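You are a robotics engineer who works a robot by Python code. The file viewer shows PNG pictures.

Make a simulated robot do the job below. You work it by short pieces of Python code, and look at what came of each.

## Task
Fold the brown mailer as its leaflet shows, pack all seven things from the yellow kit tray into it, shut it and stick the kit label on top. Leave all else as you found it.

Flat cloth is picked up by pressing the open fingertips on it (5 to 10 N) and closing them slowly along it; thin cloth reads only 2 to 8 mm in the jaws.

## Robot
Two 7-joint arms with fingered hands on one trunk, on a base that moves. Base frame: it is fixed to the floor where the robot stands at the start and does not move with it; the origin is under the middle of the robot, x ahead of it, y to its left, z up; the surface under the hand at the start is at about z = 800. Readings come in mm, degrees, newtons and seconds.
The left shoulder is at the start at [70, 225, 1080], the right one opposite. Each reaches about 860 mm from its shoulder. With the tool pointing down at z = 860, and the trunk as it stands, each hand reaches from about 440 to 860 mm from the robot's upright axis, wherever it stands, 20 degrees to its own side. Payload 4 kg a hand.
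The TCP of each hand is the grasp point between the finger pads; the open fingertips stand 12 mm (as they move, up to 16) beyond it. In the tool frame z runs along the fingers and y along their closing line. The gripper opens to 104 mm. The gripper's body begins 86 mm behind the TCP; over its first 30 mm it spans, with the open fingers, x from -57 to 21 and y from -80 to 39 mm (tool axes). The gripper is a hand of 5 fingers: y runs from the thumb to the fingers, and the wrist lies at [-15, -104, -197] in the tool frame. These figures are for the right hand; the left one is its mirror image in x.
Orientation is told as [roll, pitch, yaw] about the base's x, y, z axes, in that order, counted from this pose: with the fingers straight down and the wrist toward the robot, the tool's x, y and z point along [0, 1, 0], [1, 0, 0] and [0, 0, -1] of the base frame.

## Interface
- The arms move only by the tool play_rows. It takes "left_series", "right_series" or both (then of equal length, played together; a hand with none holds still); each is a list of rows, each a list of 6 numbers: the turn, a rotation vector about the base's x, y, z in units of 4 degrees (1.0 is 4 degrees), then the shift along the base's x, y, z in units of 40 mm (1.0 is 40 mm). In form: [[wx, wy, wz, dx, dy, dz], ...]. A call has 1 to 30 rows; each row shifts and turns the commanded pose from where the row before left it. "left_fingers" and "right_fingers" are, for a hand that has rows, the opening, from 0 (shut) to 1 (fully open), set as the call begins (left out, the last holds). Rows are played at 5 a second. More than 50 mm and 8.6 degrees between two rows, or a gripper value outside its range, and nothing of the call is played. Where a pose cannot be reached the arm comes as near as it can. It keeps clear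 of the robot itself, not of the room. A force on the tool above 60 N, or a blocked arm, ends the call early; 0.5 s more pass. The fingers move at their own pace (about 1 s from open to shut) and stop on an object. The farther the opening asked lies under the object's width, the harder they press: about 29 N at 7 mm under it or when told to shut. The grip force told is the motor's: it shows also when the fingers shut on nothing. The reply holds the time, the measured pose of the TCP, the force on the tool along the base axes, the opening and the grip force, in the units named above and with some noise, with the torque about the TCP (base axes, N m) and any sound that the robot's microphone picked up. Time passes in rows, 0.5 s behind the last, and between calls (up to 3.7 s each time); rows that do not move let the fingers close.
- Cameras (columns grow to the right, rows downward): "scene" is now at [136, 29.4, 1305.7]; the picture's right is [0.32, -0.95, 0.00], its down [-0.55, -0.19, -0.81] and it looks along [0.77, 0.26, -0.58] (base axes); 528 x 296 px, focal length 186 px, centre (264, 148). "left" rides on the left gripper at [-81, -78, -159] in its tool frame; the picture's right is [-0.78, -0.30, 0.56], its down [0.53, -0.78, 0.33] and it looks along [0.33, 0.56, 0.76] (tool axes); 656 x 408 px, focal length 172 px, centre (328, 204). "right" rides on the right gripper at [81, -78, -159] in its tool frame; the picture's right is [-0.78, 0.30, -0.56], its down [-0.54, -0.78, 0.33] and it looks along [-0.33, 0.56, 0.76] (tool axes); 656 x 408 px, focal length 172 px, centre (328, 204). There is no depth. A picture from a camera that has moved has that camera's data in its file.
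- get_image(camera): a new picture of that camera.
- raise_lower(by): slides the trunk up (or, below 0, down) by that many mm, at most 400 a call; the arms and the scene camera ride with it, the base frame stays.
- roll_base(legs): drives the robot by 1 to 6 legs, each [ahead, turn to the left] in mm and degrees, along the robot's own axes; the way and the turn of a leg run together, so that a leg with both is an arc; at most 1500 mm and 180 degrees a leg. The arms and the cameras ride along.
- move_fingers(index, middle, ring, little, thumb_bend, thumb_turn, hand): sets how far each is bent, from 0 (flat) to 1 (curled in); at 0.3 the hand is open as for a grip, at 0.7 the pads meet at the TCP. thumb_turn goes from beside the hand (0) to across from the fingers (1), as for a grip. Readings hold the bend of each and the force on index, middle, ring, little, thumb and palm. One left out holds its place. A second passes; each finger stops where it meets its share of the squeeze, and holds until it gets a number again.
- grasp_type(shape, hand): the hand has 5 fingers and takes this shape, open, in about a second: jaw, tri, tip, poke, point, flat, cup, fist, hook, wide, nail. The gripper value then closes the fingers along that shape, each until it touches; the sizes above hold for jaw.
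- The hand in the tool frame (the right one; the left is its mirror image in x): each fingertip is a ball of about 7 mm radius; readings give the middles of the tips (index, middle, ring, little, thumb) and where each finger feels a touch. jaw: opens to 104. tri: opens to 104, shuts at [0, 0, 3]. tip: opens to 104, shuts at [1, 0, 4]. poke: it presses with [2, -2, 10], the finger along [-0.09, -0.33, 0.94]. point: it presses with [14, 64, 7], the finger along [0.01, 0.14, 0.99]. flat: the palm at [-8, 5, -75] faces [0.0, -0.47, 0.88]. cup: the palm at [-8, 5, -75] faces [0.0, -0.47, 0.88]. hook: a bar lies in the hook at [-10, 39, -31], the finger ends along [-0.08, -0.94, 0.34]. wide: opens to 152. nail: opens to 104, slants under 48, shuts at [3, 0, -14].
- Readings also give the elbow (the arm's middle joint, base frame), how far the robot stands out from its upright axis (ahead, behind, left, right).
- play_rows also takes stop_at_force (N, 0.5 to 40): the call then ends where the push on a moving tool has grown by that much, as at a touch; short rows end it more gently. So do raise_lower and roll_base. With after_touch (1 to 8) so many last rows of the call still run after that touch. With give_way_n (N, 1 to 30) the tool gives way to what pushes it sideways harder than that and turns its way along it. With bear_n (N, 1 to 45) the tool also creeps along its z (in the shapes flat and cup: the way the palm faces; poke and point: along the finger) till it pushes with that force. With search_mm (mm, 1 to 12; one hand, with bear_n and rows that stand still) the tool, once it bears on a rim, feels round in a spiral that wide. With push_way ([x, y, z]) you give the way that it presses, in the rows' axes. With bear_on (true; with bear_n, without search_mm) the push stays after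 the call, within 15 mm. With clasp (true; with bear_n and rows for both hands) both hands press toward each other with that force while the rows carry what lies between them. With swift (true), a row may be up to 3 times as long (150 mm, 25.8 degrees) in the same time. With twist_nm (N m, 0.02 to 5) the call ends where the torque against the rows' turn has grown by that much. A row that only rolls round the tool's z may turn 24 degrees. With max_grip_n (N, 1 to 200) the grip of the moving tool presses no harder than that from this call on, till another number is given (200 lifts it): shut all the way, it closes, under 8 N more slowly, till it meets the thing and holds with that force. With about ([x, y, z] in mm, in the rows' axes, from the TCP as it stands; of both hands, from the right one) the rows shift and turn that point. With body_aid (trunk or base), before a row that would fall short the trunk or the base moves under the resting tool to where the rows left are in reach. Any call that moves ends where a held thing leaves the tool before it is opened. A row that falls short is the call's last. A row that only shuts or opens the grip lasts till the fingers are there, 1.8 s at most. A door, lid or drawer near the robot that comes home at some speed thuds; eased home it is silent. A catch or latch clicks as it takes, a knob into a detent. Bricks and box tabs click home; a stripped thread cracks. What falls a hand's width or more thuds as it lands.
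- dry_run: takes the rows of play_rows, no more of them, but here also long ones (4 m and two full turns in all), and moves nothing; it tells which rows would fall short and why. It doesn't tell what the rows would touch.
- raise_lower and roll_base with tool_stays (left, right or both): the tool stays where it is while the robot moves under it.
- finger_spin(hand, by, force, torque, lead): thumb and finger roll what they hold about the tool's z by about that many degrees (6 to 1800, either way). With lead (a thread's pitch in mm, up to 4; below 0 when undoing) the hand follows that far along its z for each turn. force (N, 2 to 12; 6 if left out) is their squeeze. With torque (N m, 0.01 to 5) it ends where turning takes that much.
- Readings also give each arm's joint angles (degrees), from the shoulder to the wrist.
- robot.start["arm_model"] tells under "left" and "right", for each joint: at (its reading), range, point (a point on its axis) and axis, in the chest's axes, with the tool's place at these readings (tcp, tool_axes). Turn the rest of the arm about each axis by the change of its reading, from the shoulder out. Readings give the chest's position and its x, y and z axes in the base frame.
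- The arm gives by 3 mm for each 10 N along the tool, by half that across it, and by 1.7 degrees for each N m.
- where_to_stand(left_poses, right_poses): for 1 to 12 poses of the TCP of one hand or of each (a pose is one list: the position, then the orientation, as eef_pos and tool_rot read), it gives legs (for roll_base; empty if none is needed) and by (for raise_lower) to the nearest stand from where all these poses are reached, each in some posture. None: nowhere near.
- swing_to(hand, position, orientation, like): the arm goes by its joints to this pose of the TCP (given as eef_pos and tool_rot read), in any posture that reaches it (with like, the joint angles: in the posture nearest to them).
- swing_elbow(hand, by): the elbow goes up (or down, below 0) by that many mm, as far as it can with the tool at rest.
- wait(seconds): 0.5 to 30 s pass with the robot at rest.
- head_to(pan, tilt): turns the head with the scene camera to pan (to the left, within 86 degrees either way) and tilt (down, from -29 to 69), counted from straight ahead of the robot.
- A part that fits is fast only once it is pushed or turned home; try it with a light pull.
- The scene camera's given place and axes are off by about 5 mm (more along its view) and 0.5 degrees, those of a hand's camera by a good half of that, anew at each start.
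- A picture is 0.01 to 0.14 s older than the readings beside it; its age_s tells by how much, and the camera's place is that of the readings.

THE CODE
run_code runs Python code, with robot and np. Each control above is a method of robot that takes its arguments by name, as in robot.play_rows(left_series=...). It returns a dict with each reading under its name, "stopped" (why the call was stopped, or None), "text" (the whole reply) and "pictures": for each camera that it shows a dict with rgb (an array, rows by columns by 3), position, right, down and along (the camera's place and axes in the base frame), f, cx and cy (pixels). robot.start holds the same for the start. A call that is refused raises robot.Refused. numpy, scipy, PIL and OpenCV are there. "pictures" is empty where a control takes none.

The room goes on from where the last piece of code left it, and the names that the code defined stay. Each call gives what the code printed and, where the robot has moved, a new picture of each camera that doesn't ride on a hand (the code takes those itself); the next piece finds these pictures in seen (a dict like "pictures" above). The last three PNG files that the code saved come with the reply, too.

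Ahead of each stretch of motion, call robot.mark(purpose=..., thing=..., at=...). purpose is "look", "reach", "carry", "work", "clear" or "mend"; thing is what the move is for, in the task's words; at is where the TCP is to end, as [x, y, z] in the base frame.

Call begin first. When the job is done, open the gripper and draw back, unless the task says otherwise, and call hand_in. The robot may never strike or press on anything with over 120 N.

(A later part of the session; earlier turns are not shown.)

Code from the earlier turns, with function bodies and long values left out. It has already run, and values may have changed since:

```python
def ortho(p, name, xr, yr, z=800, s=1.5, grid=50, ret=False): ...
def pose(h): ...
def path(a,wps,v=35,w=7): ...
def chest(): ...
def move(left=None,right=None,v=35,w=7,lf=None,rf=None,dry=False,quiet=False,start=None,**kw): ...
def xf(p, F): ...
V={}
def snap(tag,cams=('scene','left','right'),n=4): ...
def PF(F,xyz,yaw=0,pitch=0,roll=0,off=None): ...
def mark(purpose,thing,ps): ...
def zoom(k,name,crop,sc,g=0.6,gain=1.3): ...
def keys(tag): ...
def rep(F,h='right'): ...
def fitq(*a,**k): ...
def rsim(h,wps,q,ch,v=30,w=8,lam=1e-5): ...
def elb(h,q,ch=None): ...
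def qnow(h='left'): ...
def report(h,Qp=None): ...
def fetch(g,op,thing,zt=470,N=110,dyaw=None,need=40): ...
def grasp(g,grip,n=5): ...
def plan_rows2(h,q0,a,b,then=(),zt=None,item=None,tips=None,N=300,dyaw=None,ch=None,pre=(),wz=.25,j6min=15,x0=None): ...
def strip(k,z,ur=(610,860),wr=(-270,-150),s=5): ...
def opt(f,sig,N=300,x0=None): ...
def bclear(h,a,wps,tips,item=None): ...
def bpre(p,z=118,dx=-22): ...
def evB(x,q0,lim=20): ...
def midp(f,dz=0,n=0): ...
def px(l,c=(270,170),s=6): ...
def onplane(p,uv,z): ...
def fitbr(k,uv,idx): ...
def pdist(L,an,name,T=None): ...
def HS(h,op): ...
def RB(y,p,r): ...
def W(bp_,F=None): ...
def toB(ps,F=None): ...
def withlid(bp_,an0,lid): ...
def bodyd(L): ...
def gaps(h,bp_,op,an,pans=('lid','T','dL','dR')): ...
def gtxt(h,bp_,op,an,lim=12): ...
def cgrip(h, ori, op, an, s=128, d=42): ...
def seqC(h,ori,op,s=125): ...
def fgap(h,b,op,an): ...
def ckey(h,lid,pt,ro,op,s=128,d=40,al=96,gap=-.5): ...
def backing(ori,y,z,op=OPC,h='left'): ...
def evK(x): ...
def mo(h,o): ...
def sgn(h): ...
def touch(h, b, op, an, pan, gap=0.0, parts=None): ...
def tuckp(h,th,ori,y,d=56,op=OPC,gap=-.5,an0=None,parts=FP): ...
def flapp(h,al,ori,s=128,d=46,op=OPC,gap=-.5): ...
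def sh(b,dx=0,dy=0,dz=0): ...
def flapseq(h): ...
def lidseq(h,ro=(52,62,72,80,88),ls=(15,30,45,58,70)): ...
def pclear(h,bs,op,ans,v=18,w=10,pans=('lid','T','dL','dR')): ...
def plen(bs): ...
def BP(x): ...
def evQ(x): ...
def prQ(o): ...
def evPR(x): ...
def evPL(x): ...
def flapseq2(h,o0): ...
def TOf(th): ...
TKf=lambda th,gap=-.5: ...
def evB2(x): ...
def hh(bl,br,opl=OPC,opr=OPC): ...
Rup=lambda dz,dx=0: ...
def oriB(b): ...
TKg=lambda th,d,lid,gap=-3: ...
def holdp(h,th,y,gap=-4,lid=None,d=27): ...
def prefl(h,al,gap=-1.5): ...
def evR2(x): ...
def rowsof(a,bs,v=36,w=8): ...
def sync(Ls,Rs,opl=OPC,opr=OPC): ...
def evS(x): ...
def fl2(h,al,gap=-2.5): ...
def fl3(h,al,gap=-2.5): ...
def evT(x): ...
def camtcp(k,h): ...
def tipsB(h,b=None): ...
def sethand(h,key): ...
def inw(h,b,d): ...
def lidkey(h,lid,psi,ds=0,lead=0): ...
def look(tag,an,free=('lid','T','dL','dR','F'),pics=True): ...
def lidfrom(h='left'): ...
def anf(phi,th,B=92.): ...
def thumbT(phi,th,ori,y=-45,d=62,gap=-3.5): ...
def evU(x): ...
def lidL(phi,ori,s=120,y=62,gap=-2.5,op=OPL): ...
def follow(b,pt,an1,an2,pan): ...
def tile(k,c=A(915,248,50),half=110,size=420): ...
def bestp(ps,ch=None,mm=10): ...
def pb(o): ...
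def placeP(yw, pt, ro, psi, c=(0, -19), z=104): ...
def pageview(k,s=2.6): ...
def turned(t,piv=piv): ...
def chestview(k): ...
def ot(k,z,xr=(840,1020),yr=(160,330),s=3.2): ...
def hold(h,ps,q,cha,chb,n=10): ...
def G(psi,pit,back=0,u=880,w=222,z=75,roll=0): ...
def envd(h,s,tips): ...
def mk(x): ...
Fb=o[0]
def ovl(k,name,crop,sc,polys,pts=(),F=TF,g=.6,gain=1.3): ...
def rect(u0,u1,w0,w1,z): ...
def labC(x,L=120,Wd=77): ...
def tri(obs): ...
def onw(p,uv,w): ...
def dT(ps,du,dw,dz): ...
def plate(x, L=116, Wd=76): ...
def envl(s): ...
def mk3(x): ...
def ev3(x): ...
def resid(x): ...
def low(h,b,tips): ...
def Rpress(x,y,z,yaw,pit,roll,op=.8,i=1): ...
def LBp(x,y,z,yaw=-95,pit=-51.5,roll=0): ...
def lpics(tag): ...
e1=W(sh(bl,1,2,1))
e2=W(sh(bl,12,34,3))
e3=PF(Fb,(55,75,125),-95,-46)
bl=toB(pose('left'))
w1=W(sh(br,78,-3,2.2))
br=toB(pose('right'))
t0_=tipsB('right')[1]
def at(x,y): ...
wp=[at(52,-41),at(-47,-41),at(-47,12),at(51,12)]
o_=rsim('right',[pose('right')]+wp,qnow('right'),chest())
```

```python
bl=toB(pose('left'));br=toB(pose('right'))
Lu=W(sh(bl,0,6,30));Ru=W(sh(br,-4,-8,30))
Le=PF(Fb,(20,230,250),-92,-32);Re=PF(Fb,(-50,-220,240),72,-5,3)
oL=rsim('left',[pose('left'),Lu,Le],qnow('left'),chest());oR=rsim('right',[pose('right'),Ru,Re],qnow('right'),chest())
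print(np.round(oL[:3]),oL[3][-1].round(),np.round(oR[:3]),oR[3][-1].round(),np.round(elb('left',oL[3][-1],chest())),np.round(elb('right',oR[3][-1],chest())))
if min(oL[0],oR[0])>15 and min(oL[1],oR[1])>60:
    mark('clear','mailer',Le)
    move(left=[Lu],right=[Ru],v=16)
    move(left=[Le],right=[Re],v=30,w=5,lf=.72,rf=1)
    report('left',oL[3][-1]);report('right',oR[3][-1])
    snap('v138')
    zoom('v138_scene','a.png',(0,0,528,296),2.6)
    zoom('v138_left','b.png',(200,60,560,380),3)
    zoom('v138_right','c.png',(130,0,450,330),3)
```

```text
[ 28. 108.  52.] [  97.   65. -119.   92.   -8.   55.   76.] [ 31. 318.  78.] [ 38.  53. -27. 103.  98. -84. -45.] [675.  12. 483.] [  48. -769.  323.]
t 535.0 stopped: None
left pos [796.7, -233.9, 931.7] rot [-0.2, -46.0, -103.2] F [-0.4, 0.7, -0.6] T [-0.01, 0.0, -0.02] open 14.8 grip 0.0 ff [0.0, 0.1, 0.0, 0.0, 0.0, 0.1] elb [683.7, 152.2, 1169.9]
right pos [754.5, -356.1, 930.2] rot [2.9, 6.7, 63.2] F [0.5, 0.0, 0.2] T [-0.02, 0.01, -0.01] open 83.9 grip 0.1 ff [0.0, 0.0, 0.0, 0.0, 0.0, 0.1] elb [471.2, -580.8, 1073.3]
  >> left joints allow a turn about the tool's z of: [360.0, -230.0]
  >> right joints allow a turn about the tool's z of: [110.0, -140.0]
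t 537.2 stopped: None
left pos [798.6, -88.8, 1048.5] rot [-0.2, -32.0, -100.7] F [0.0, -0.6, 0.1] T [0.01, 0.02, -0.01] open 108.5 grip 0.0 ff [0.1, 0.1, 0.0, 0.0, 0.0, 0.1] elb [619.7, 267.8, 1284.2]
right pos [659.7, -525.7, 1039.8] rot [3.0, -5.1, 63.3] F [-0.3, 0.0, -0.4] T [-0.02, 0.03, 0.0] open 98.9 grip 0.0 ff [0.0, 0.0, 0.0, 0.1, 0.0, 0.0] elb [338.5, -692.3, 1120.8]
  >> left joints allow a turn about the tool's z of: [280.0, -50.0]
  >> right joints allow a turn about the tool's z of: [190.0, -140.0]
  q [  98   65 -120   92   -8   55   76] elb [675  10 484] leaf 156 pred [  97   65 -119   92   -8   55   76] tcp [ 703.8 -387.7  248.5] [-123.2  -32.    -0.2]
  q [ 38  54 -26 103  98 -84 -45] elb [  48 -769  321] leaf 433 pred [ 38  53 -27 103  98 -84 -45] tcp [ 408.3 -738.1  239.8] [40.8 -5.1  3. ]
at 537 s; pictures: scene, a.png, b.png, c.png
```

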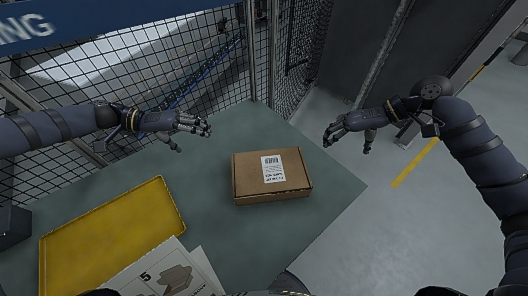

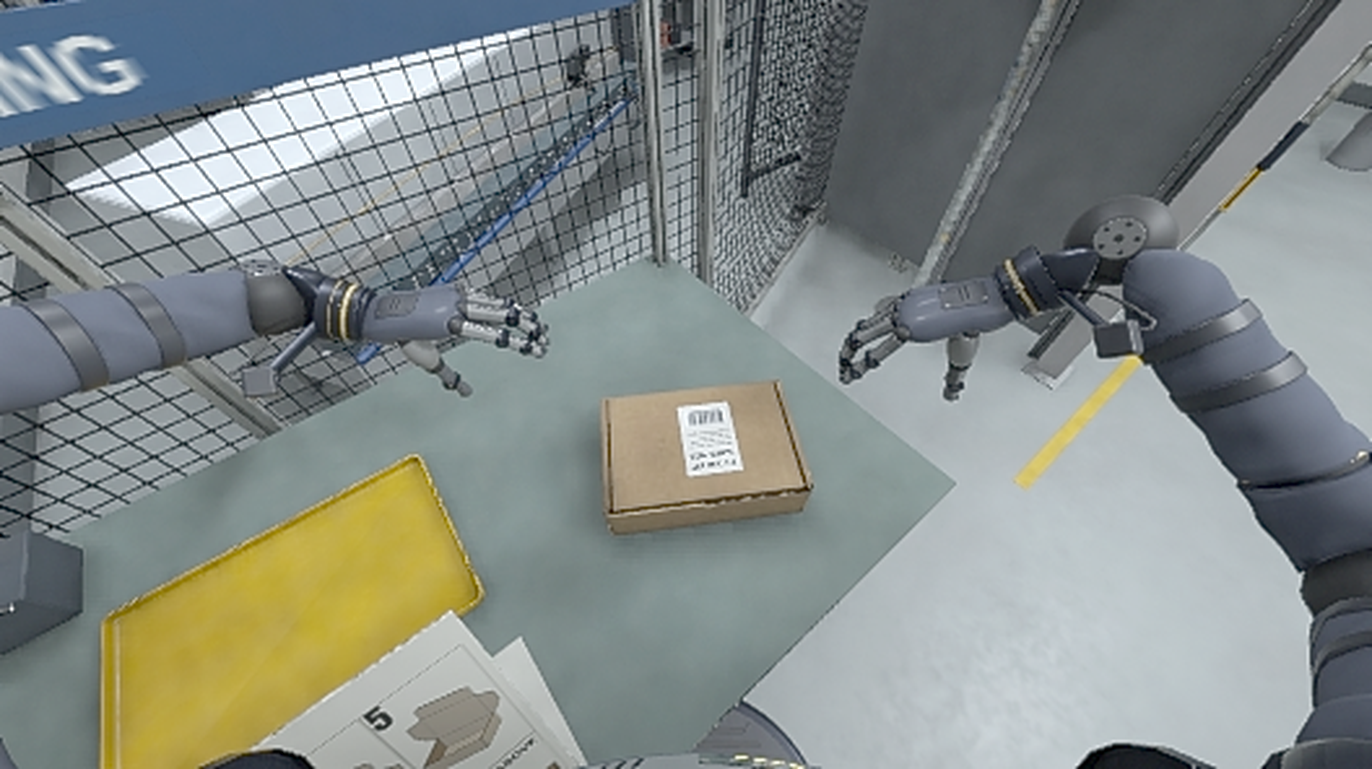

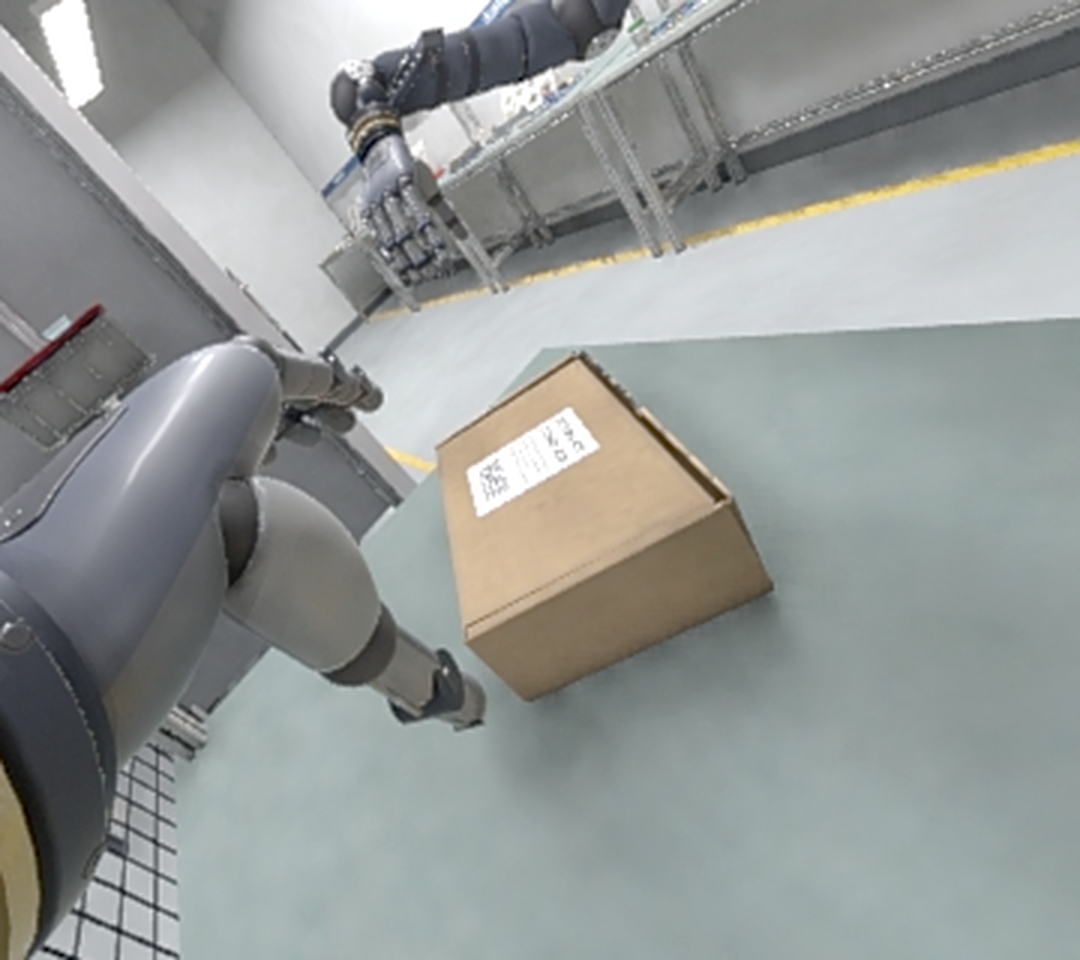

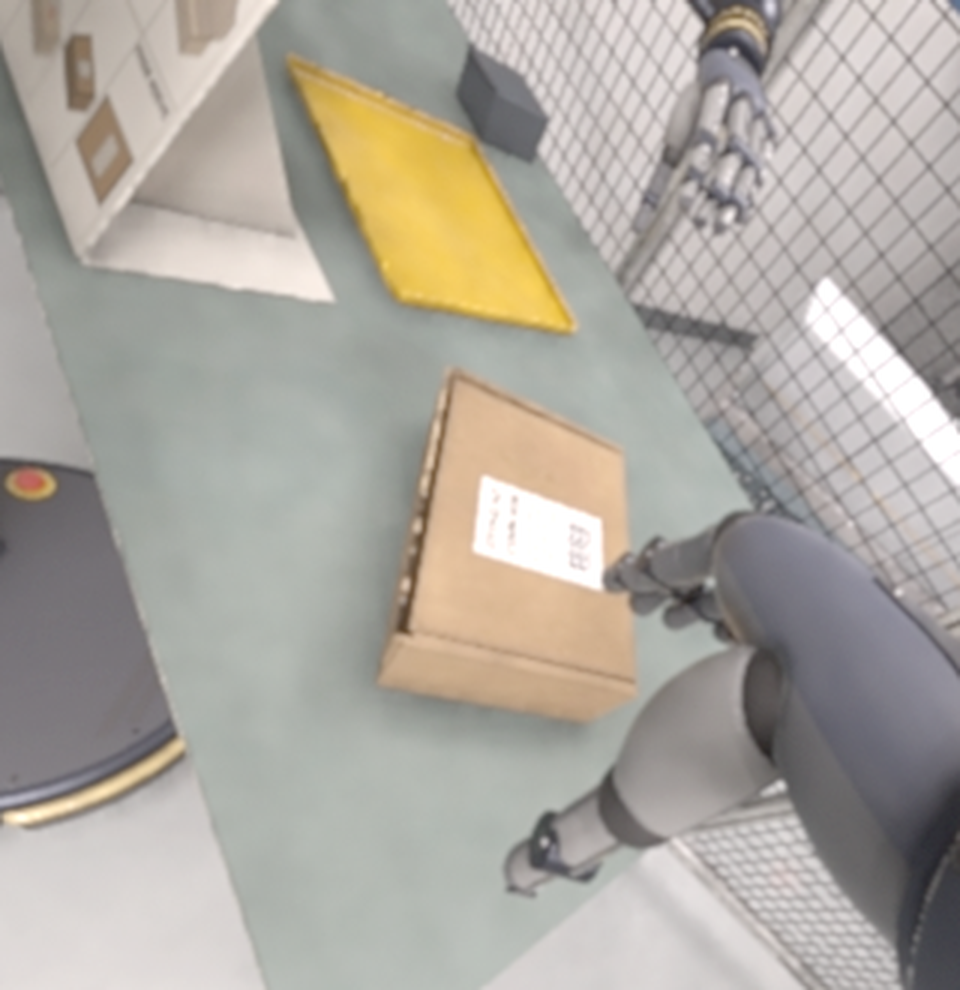

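```python
o=fitq(keys('v138'),Fb,anf(90,86),['lid']);print(o[4])
pl_=[(rect(897,1008,190,305,0),(0,255,255)),(rect(897,1008,190,305,73),(0,255,255)),(rect(595,866,-235,165,17),(255,0,0))]
ovl('v138_right','a.png',(200,0,340,125),7,pl_)
ovl('v138_scene','b.png',(0,160,200,296),6,pl_)
ortho(xf(V['v138_scene'],Fb),'c.png',(-120,120),(-160,160),85,3,50)
```

```text
pose [ 565. -575.] yaw -30.8 {'lid': (np.float64(90.8), 0)} n 281 med 0.46
at 537 s; pictures: a.png, b.png, c.png
```

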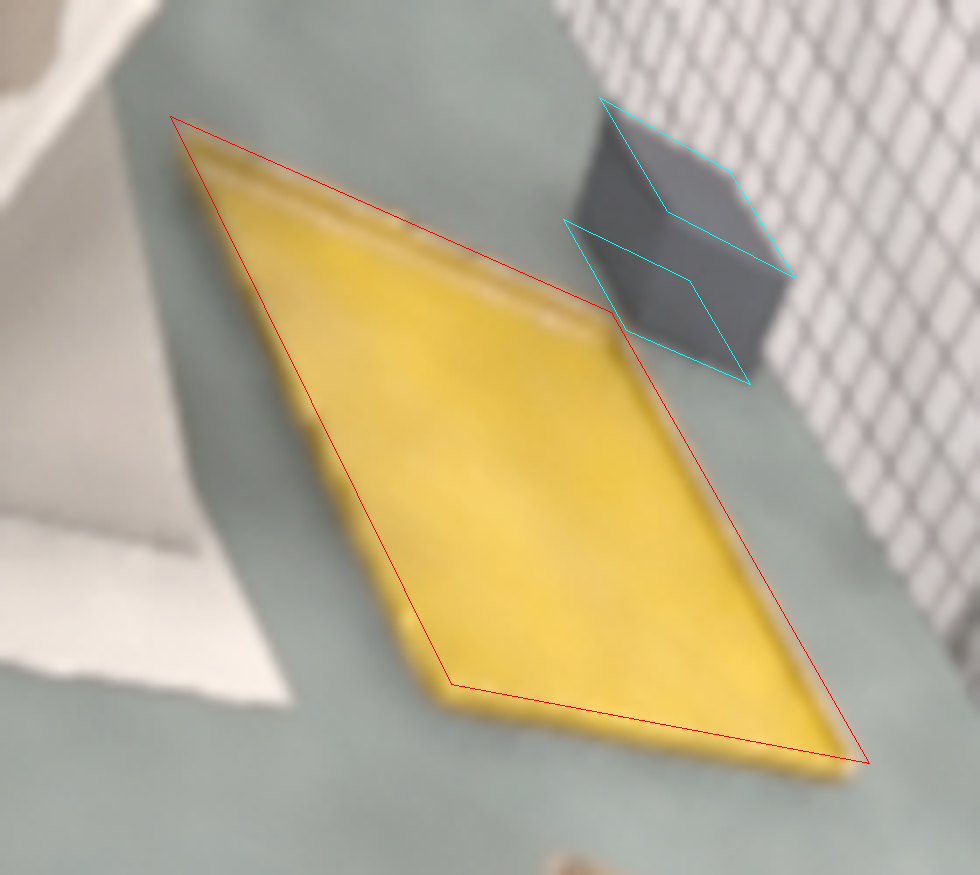

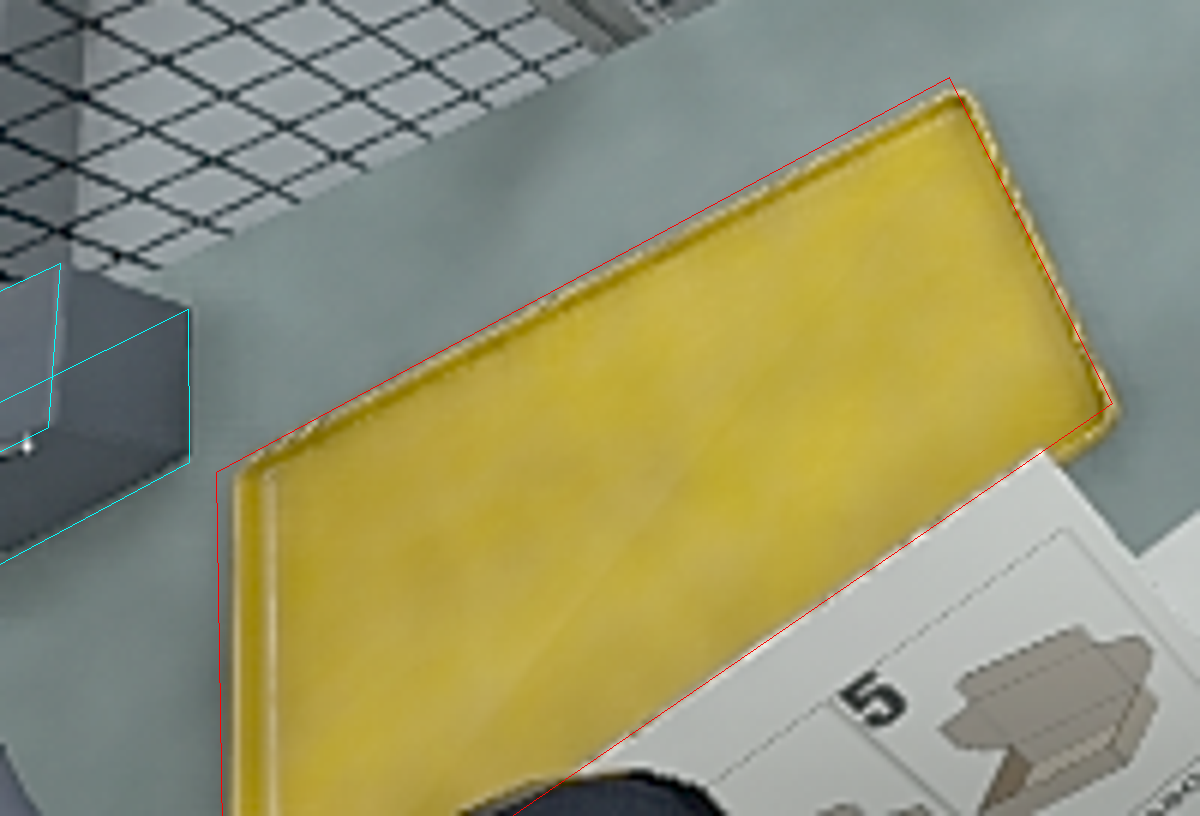

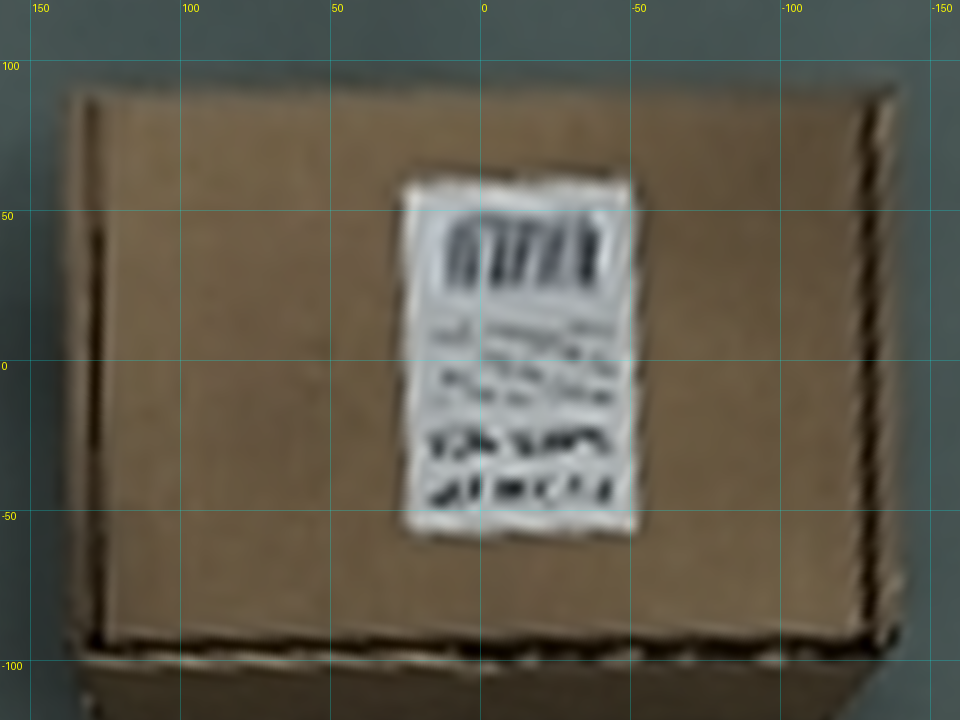

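Request:
hand_in()

```text
Handed in.
```

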